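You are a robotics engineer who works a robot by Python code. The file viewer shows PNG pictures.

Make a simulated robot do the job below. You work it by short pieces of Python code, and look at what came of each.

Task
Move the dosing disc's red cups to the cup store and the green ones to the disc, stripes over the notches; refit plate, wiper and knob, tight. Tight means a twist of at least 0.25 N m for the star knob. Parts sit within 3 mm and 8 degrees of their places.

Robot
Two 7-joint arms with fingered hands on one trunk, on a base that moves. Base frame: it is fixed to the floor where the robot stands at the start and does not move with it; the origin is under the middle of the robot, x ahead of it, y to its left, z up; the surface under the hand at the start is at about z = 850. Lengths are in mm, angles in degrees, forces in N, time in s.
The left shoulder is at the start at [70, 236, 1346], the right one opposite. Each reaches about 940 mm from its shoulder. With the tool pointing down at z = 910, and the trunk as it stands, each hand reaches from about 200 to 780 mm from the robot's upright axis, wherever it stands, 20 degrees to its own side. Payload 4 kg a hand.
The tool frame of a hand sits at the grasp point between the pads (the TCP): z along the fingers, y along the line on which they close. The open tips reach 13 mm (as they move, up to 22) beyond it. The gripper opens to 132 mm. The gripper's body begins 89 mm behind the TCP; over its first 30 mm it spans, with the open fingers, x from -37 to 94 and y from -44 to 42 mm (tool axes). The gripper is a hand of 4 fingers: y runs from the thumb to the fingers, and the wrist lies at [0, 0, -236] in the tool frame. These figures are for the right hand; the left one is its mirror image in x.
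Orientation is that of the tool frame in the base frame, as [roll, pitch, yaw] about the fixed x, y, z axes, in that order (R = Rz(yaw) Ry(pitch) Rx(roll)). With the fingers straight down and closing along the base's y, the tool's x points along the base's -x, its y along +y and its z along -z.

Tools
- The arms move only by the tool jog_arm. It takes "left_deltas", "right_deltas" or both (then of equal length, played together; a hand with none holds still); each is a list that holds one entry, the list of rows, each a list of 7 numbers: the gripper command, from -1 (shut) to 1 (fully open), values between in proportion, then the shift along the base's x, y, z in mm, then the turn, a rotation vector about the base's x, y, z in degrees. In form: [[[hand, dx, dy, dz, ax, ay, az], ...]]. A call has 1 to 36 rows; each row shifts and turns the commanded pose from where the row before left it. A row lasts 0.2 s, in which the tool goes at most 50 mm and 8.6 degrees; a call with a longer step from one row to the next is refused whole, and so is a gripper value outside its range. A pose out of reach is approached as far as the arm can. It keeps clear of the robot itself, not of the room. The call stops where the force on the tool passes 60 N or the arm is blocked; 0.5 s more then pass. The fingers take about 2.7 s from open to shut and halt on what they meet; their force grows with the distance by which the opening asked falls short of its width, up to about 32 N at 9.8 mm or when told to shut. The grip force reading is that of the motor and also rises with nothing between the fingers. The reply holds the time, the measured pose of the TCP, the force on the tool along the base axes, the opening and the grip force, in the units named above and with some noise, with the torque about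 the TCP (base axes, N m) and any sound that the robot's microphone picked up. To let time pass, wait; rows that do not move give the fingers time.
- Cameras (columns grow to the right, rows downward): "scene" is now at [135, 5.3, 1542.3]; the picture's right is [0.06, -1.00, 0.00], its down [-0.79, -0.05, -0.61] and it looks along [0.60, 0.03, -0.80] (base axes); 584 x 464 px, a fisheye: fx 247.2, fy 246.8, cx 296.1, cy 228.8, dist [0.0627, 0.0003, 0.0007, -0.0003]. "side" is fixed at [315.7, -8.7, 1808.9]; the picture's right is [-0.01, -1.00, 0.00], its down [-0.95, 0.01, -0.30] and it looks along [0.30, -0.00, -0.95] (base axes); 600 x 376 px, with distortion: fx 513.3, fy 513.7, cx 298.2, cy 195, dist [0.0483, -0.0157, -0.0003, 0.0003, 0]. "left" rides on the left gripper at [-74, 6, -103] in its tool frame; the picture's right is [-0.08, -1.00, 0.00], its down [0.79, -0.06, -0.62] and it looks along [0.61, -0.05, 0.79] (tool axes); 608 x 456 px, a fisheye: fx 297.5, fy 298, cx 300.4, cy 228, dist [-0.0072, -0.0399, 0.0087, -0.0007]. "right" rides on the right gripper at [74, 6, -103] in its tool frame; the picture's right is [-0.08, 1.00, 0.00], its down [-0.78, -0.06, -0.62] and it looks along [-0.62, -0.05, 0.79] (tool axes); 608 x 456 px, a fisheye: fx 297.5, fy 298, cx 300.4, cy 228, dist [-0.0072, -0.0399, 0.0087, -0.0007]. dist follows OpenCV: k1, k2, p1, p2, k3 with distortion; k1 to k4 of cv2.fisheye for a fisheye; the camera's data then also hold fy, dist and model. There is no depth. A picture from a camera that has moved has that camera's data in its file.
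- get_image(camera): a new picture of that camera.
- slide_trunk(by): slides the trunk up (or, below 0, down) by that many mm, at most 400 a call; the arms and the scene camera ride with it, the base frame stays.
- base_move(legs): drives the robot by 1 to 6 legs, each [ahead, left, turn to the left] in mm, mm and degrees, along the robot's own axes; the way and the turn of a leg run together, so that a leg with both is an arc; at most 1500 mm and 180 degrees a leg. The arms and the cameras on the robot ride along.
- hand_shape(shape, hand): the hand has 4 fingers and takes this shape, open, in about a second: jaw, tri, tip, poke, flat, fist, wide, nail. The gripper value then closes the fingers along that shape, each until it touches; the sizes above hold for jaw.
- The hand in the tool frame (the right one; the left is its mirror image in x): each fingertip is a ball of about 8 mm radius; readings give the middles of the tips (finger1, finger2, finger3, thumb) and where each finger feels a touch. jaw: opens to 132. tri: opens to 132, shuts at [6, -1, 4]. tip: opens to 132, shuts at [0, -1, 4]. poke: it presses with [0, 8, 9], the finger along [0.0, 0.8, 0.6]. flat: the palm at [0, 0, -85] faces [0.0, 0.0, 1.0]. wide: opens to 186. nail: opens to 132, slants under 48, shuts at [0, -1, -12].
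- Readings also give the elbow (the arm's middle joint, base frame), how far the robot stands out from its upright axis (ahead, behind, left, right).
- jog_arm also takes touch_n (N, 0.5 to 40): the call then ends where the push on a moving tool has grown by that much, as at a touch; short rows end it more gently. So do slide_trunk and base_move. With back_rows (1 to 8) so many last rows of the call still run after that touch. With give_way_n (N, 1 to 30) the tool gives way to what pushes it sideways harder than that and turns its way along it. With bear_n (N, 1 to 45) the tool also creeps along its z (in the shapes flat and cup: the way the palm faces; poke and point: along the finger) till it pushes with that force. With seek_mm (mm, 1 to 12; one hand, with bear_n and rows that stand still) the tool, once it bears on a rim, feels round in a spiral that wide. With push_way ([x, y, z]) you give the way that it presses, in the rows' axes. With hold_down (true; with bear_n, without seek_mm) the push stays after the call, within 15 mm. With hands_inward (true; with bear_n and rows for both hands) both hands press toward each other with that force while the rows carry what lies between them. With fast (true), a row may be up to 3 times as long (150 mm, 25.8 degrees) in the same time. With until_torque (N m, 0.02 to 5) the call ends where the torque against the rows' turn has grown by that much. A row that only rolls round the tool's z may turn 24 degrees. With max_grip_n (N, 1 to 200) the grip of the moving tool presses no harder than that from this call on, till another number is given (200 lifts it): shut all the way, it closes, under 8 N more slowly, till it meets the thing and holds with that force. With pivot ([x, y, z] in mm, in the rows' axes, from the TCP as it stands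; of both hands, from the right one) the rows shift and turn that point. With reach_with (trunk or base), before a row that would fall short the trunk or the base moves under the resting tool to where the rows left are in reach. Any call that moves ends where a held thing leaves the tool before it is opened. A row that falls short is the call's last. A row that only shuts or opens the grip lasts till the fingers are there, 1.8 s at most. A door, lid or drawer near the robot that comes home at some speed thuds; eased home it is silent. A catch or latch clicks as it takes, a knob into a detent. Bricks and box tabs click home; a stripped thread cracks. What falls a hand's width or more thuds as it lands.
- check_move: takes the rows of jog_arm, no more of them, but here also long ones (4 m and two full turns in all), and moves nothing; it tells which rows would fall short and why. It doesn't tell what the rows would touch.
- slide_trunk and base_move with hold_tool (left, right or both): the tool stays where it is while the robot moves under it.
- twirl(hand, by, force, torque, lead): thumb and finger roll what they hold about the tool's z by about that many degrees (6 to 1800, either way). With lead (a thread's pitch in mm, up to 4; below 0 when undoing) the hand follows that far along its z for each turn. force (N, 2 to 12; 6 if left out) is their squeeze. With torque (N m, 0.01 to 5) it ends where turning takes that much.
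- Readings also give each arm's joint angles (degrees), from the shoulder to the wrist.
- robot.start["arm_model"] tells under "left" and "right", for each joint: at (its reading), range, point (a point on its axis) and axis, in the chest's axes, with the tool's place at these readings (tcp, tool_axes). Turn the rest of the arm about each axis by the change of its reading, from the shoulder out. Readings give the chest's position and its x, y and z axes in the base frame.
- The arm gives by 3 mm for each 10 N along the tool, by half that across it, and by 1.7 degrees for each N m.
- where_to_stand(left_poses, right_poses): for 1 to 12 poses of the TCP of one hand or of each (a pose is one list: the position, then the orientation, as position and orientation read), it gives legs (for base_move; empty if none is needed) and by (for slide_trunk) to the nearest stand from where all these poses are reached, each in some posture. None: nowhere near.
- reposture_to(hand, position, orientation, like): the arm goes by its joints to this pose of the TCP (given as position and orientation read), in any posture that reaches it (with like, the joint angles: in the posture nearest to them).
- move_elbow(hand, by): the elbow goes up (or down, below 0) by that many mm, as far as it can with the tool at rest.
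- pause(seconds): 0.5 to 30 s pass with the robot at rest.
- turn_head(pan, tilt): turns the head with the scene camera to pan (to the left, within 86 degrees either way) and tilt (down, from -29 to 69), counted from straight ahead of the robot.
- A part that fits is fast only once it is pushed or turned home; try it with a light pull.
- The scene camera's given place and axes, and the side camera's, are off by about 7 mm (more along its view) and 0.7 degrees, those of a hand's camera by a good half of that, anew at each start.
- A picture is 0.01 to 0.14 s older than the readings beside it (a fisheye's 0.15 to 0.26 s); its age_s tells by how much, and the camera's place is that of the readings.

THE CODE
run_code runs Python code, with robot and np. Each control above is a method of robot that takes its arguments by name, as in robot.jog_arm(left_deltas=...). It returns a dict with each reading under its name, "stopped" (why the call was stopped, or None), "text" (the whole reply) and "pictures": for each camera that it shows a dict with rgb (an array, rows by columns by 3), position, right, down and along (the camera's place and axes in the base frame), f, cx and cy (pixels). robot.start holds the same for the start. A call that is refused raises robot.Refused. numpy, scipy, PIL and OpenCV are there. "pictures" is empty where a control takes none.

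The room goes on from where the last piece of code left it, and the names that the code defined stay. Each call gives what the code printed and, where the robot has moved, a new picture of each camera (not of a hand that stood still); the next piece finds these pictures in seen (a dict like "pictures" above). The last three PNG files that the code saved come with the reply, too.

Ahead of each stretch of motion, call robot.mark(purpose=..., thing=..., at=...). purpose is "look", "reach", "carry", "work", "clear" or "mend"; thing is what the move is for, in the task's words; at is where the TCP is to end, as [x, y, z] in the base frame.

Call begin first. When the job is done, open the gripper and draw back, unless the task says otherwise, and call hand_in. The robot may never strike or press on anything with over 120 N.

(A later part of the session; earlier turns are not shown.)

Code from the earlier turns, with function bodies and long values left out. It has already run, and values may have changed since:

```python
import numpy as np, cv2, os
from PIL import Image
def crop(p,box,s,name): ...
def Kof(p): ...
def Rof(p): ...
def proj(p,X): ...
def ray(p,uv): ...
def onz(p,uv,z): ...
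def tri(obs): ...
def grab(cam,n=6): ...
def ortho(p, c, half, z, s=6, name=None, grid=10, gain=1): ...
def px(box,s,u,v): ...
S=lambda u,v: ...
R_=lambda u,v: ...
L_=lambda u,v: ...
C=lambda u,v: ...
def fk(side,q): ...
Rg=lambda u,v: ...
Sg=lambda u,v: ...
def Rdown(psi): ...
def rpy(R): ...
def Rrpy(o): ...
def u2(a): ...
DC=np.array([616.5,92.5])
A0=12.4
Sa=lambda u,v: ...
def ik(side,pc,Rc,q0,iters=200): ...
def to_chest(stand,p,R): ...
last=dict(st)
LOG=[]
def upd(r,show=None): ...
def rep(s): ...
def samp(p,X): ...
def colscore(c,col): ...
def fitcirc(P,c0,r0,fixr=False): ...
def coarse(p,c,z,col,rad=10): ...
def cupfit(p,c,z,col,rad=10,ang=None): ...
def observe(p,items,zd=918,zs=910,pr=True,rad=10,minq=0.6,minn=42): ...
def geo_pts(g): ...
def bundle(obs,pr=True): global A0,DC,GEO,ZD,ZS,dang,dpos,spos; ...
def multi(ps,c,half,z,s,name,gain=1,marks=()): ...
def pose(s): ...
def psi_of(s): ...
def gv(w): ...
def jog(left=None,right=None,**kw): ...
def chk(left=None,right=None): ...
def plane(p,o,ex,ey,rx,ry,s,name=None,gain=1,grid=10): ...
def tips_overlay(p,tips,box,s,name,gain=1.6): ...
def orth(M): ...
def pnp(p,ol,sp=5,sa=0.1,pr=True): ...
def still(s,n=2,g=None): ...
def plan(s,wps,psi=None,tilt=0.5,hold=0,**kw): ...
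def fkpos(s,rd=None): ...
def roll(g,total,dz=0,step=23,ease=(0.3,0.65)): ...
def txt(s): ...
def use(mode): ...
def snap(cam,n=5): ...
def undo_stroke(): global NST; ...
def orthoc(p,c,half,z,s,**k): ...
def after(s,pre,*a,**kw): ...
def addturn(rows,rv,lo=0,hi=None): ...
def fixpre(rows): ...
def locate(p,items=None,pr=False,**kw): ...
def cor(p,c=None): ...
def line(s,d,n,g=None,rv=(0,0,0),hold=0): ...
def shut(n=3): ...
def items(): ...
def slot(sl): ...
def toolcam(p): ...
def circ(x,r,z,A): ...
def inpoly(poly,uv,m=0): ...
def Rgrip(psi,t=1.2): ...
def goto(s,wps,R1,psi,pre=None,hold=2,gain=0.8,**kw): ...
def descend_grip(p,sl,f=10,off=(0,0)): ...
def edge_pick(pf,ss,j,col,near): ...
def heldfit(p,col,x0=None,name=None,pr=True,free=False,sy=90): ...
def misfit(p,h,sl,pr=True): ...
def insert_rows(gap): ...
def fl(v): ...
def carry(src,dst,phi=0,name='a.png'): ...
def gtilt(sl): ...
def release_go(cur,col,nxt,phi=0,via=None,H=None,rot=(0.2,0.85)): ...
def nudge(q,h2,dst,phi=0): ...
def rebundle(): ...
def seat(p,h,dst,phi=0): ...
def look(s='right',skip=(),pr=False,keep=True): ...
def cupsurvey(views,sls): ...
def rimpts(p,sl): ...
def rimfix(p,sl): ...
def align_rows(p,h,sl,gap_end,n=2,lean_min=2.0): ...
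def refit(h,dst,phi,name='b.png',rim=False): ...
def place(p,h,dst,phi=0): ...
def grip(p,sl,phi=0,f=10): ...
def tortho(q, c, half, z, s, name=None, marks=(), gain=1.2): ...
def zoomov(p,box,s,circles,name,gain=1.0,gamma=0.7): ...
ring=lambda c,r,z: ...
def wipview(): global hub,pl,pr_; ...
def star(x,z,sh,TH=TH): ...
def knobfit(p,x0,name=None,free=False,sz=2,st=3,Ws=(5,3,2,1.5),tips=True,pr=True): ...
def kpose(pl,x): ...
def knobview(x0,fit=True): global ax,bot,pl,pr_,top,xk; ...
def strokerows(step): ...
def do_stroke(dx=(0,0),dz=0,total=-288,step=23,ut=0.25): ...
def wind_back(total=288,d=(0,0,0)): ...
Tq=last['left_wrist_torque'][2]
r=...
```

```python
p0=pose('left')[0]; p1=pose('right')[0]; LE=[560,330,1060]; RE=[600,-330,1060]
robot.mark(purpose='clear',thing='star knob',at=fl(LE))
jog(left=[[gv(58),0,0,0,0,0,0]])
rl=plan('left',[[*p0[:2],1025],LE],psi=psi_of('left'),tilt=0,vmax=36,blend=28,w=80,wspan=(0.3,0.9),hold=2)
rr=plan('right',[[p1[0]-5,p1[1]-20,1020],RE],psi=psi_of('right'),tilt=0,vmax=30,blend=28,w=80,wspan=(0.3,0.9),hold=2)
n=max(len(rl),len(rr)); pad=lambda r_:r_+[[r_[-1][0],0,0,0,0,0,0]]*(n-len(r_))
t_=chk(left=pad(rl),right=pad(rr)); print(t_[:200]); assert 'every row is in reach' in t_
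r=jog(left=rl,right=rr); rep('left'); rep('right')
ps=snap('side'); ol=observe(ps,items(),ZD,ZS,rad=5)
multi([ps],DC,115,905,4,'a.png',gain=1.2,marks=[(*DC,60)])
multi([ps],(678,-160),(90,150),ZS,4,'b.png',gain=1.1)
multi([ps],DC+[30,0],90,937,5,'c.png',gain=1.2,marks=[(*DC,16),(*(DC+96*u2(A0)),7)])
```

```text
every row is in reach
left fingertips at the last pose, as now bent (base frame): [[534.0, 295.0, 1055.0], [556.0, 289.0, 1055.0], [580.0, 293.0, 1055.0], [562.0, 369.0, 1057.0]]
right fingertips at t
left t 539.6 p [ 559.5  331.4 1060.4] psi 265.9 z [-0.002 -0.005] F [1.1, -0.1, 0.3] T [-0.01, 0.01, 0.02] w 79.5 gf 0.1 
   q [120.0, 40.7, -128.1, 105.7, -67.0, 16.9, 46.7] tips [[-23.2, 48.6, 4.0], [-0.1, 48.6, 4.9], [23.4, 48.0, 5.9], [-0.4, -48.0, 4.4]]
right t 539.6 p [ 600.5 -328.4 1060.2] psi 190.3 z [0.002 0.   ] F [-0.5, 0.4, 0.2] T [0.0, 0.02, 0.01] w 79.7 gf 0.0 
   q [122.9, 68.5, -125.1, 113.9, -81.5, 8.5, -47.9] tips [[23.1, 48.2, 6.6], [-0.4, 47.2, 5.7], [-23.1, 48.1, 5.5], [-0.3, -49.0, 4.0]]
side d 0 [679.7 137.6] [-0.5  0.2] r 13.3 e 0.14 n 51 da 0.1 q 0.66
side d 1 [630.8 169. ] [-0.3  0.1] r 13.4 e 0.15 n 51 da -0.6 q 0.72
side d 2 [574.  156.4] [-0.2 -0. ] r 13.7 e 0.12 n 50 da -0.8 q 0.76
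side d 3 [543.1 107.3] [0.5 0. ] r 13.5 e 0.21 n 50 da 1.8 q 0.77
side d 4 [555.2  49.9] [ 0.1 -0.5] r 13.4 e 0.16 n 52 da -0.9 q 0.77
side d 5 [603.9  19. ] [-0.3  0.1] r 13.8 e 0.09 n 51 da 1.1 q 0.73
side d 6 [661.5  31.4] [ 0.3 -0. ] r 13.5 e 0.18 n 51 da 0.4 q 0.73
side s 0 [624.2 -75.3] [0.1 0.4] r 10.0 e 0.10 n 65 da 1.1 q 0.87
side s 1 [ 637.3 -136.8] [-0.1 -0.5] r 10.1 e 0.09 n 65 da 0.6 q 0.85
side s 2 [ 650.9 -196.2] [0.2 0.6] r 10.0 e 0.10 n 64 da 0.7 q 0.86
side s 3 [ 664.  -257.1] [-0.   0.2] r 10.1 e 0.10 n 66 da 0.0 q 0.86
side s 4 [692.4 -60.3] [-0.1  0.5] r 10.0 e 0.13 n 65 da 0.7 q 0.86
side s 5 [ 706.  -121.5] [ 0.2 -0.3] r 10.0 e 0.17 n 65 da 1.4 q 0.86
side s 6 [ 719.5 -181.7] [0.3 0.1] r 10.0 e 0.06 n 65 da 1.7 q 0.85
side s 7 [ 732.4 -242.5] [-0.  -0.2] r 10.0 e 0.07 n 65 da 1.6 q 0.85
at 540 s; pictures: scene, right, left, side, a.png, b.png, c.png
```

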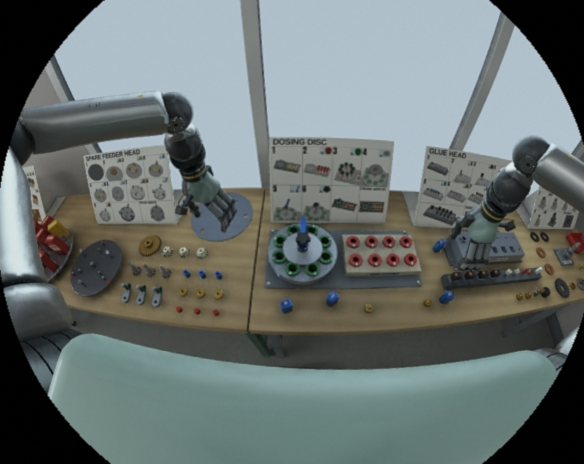

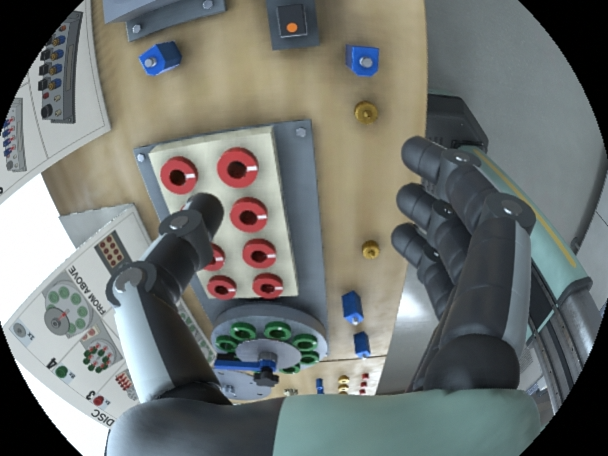

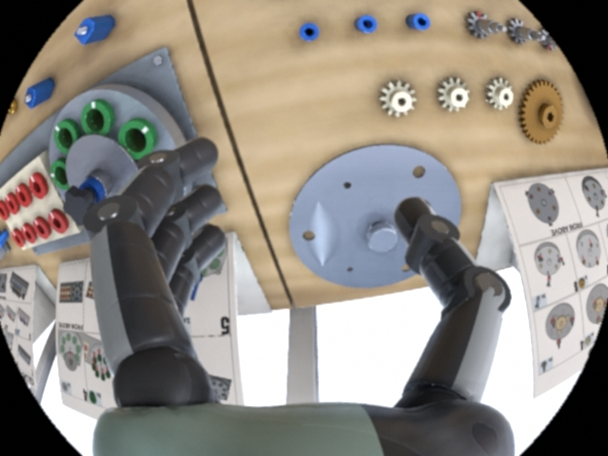

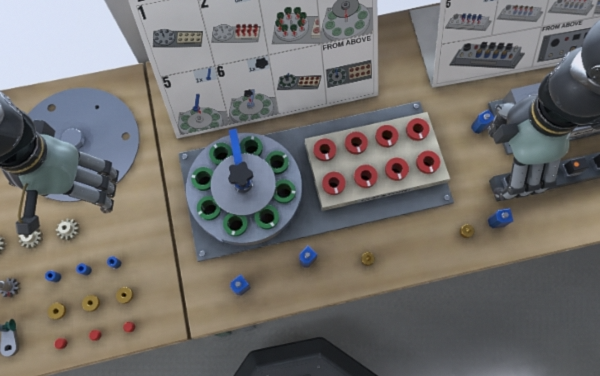

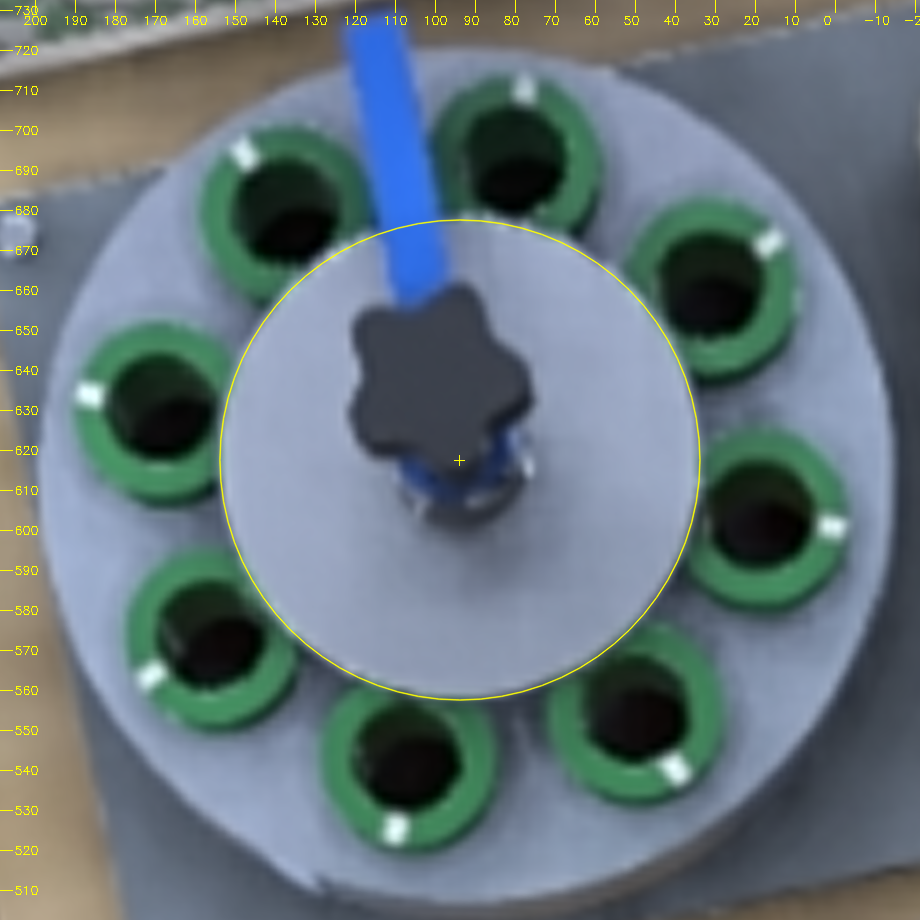

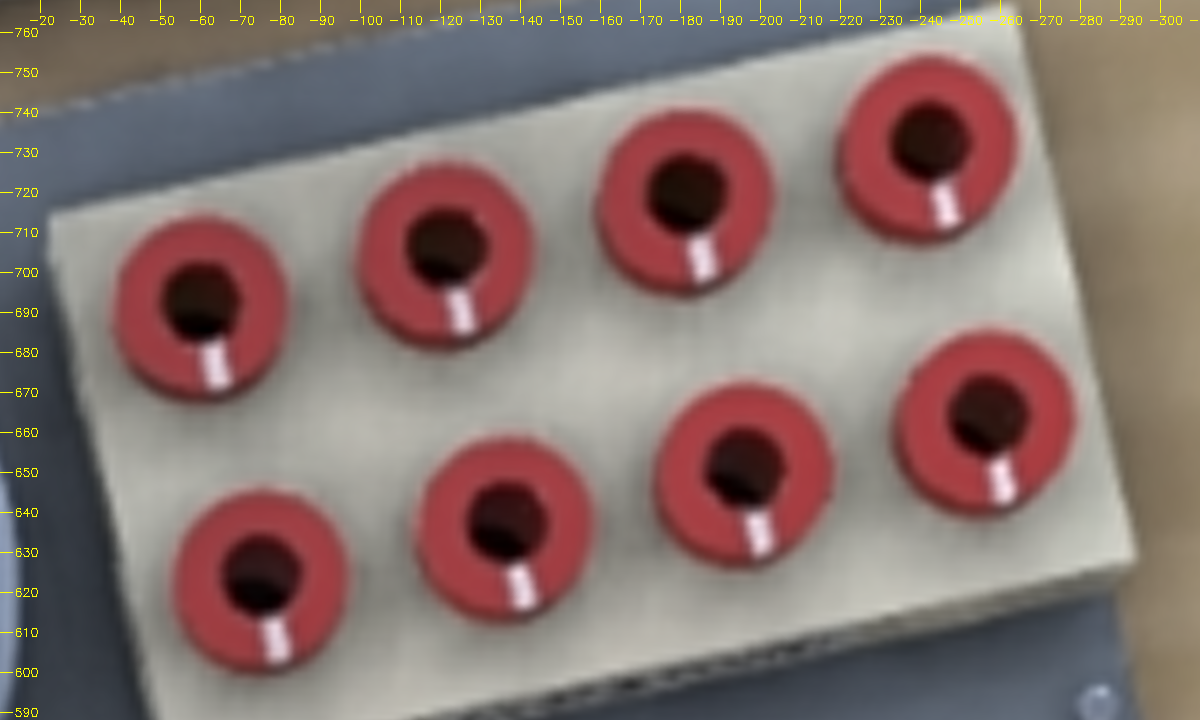

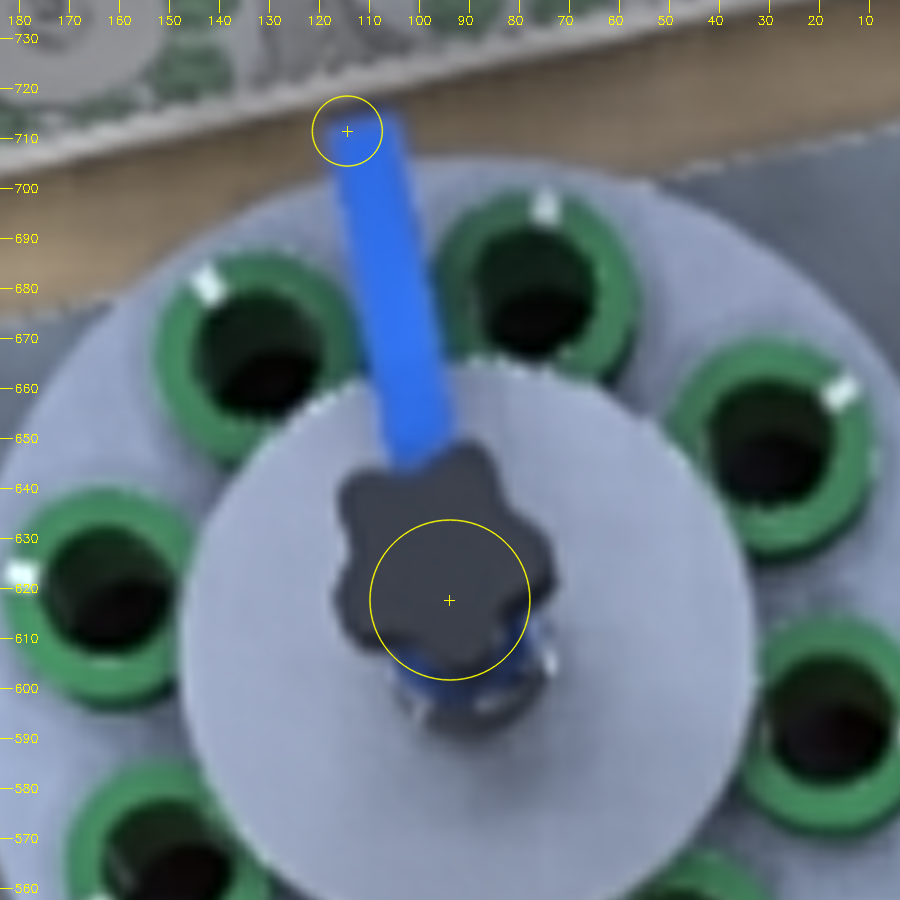

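```python
observe(ps,[('d',7,'g')],ZD,ZS,rad=5,minq=0.3,minn=20)
s0=np.asarray(robot.start['pictures']['side']['rgb'],np.uint8); s1=np.asarray(ps['rgb'],np.uint8)
Image.fromarray(np.vstack([s0,s1])).resize((1080,1354),Image.LANCZOS).save('a.png')
print([ (L['t'],k,v) for L in LOG for k,v in L.items() if 'sound' in k or 'heard' in k])
```

```text
side d 7 [693.2  80.3] [ 0.5 -0.2] r 13.1 e 0.23 n 49 da 1.5 q 0.60
[]
at 540 s; pictures: a.png
```

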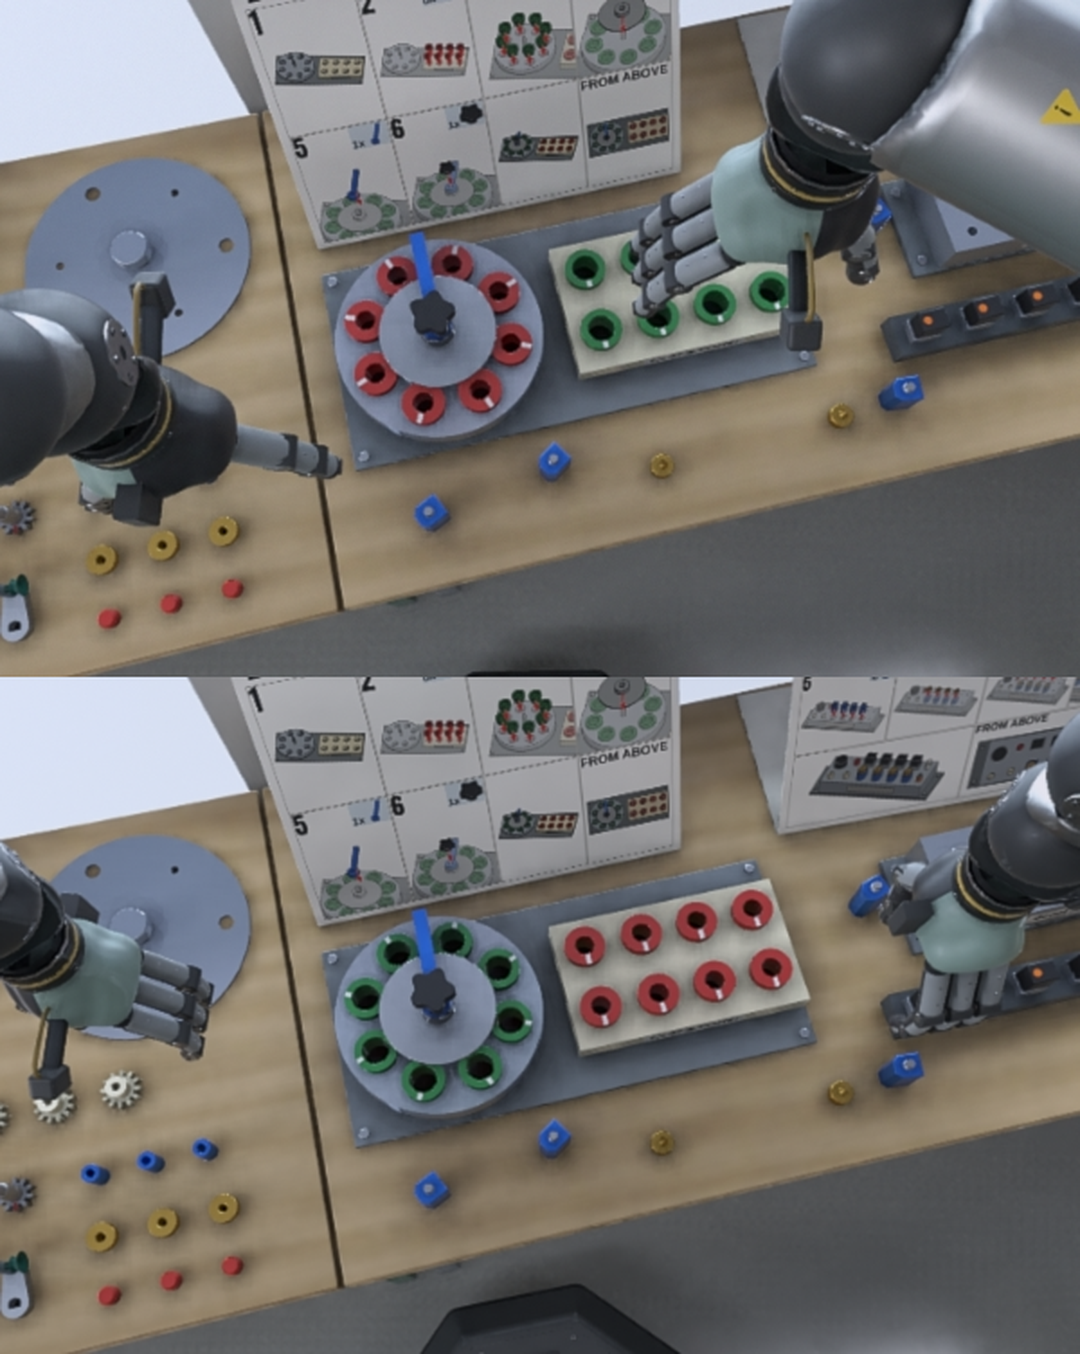

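Request:
hand_in()

```text
Handed in.
```

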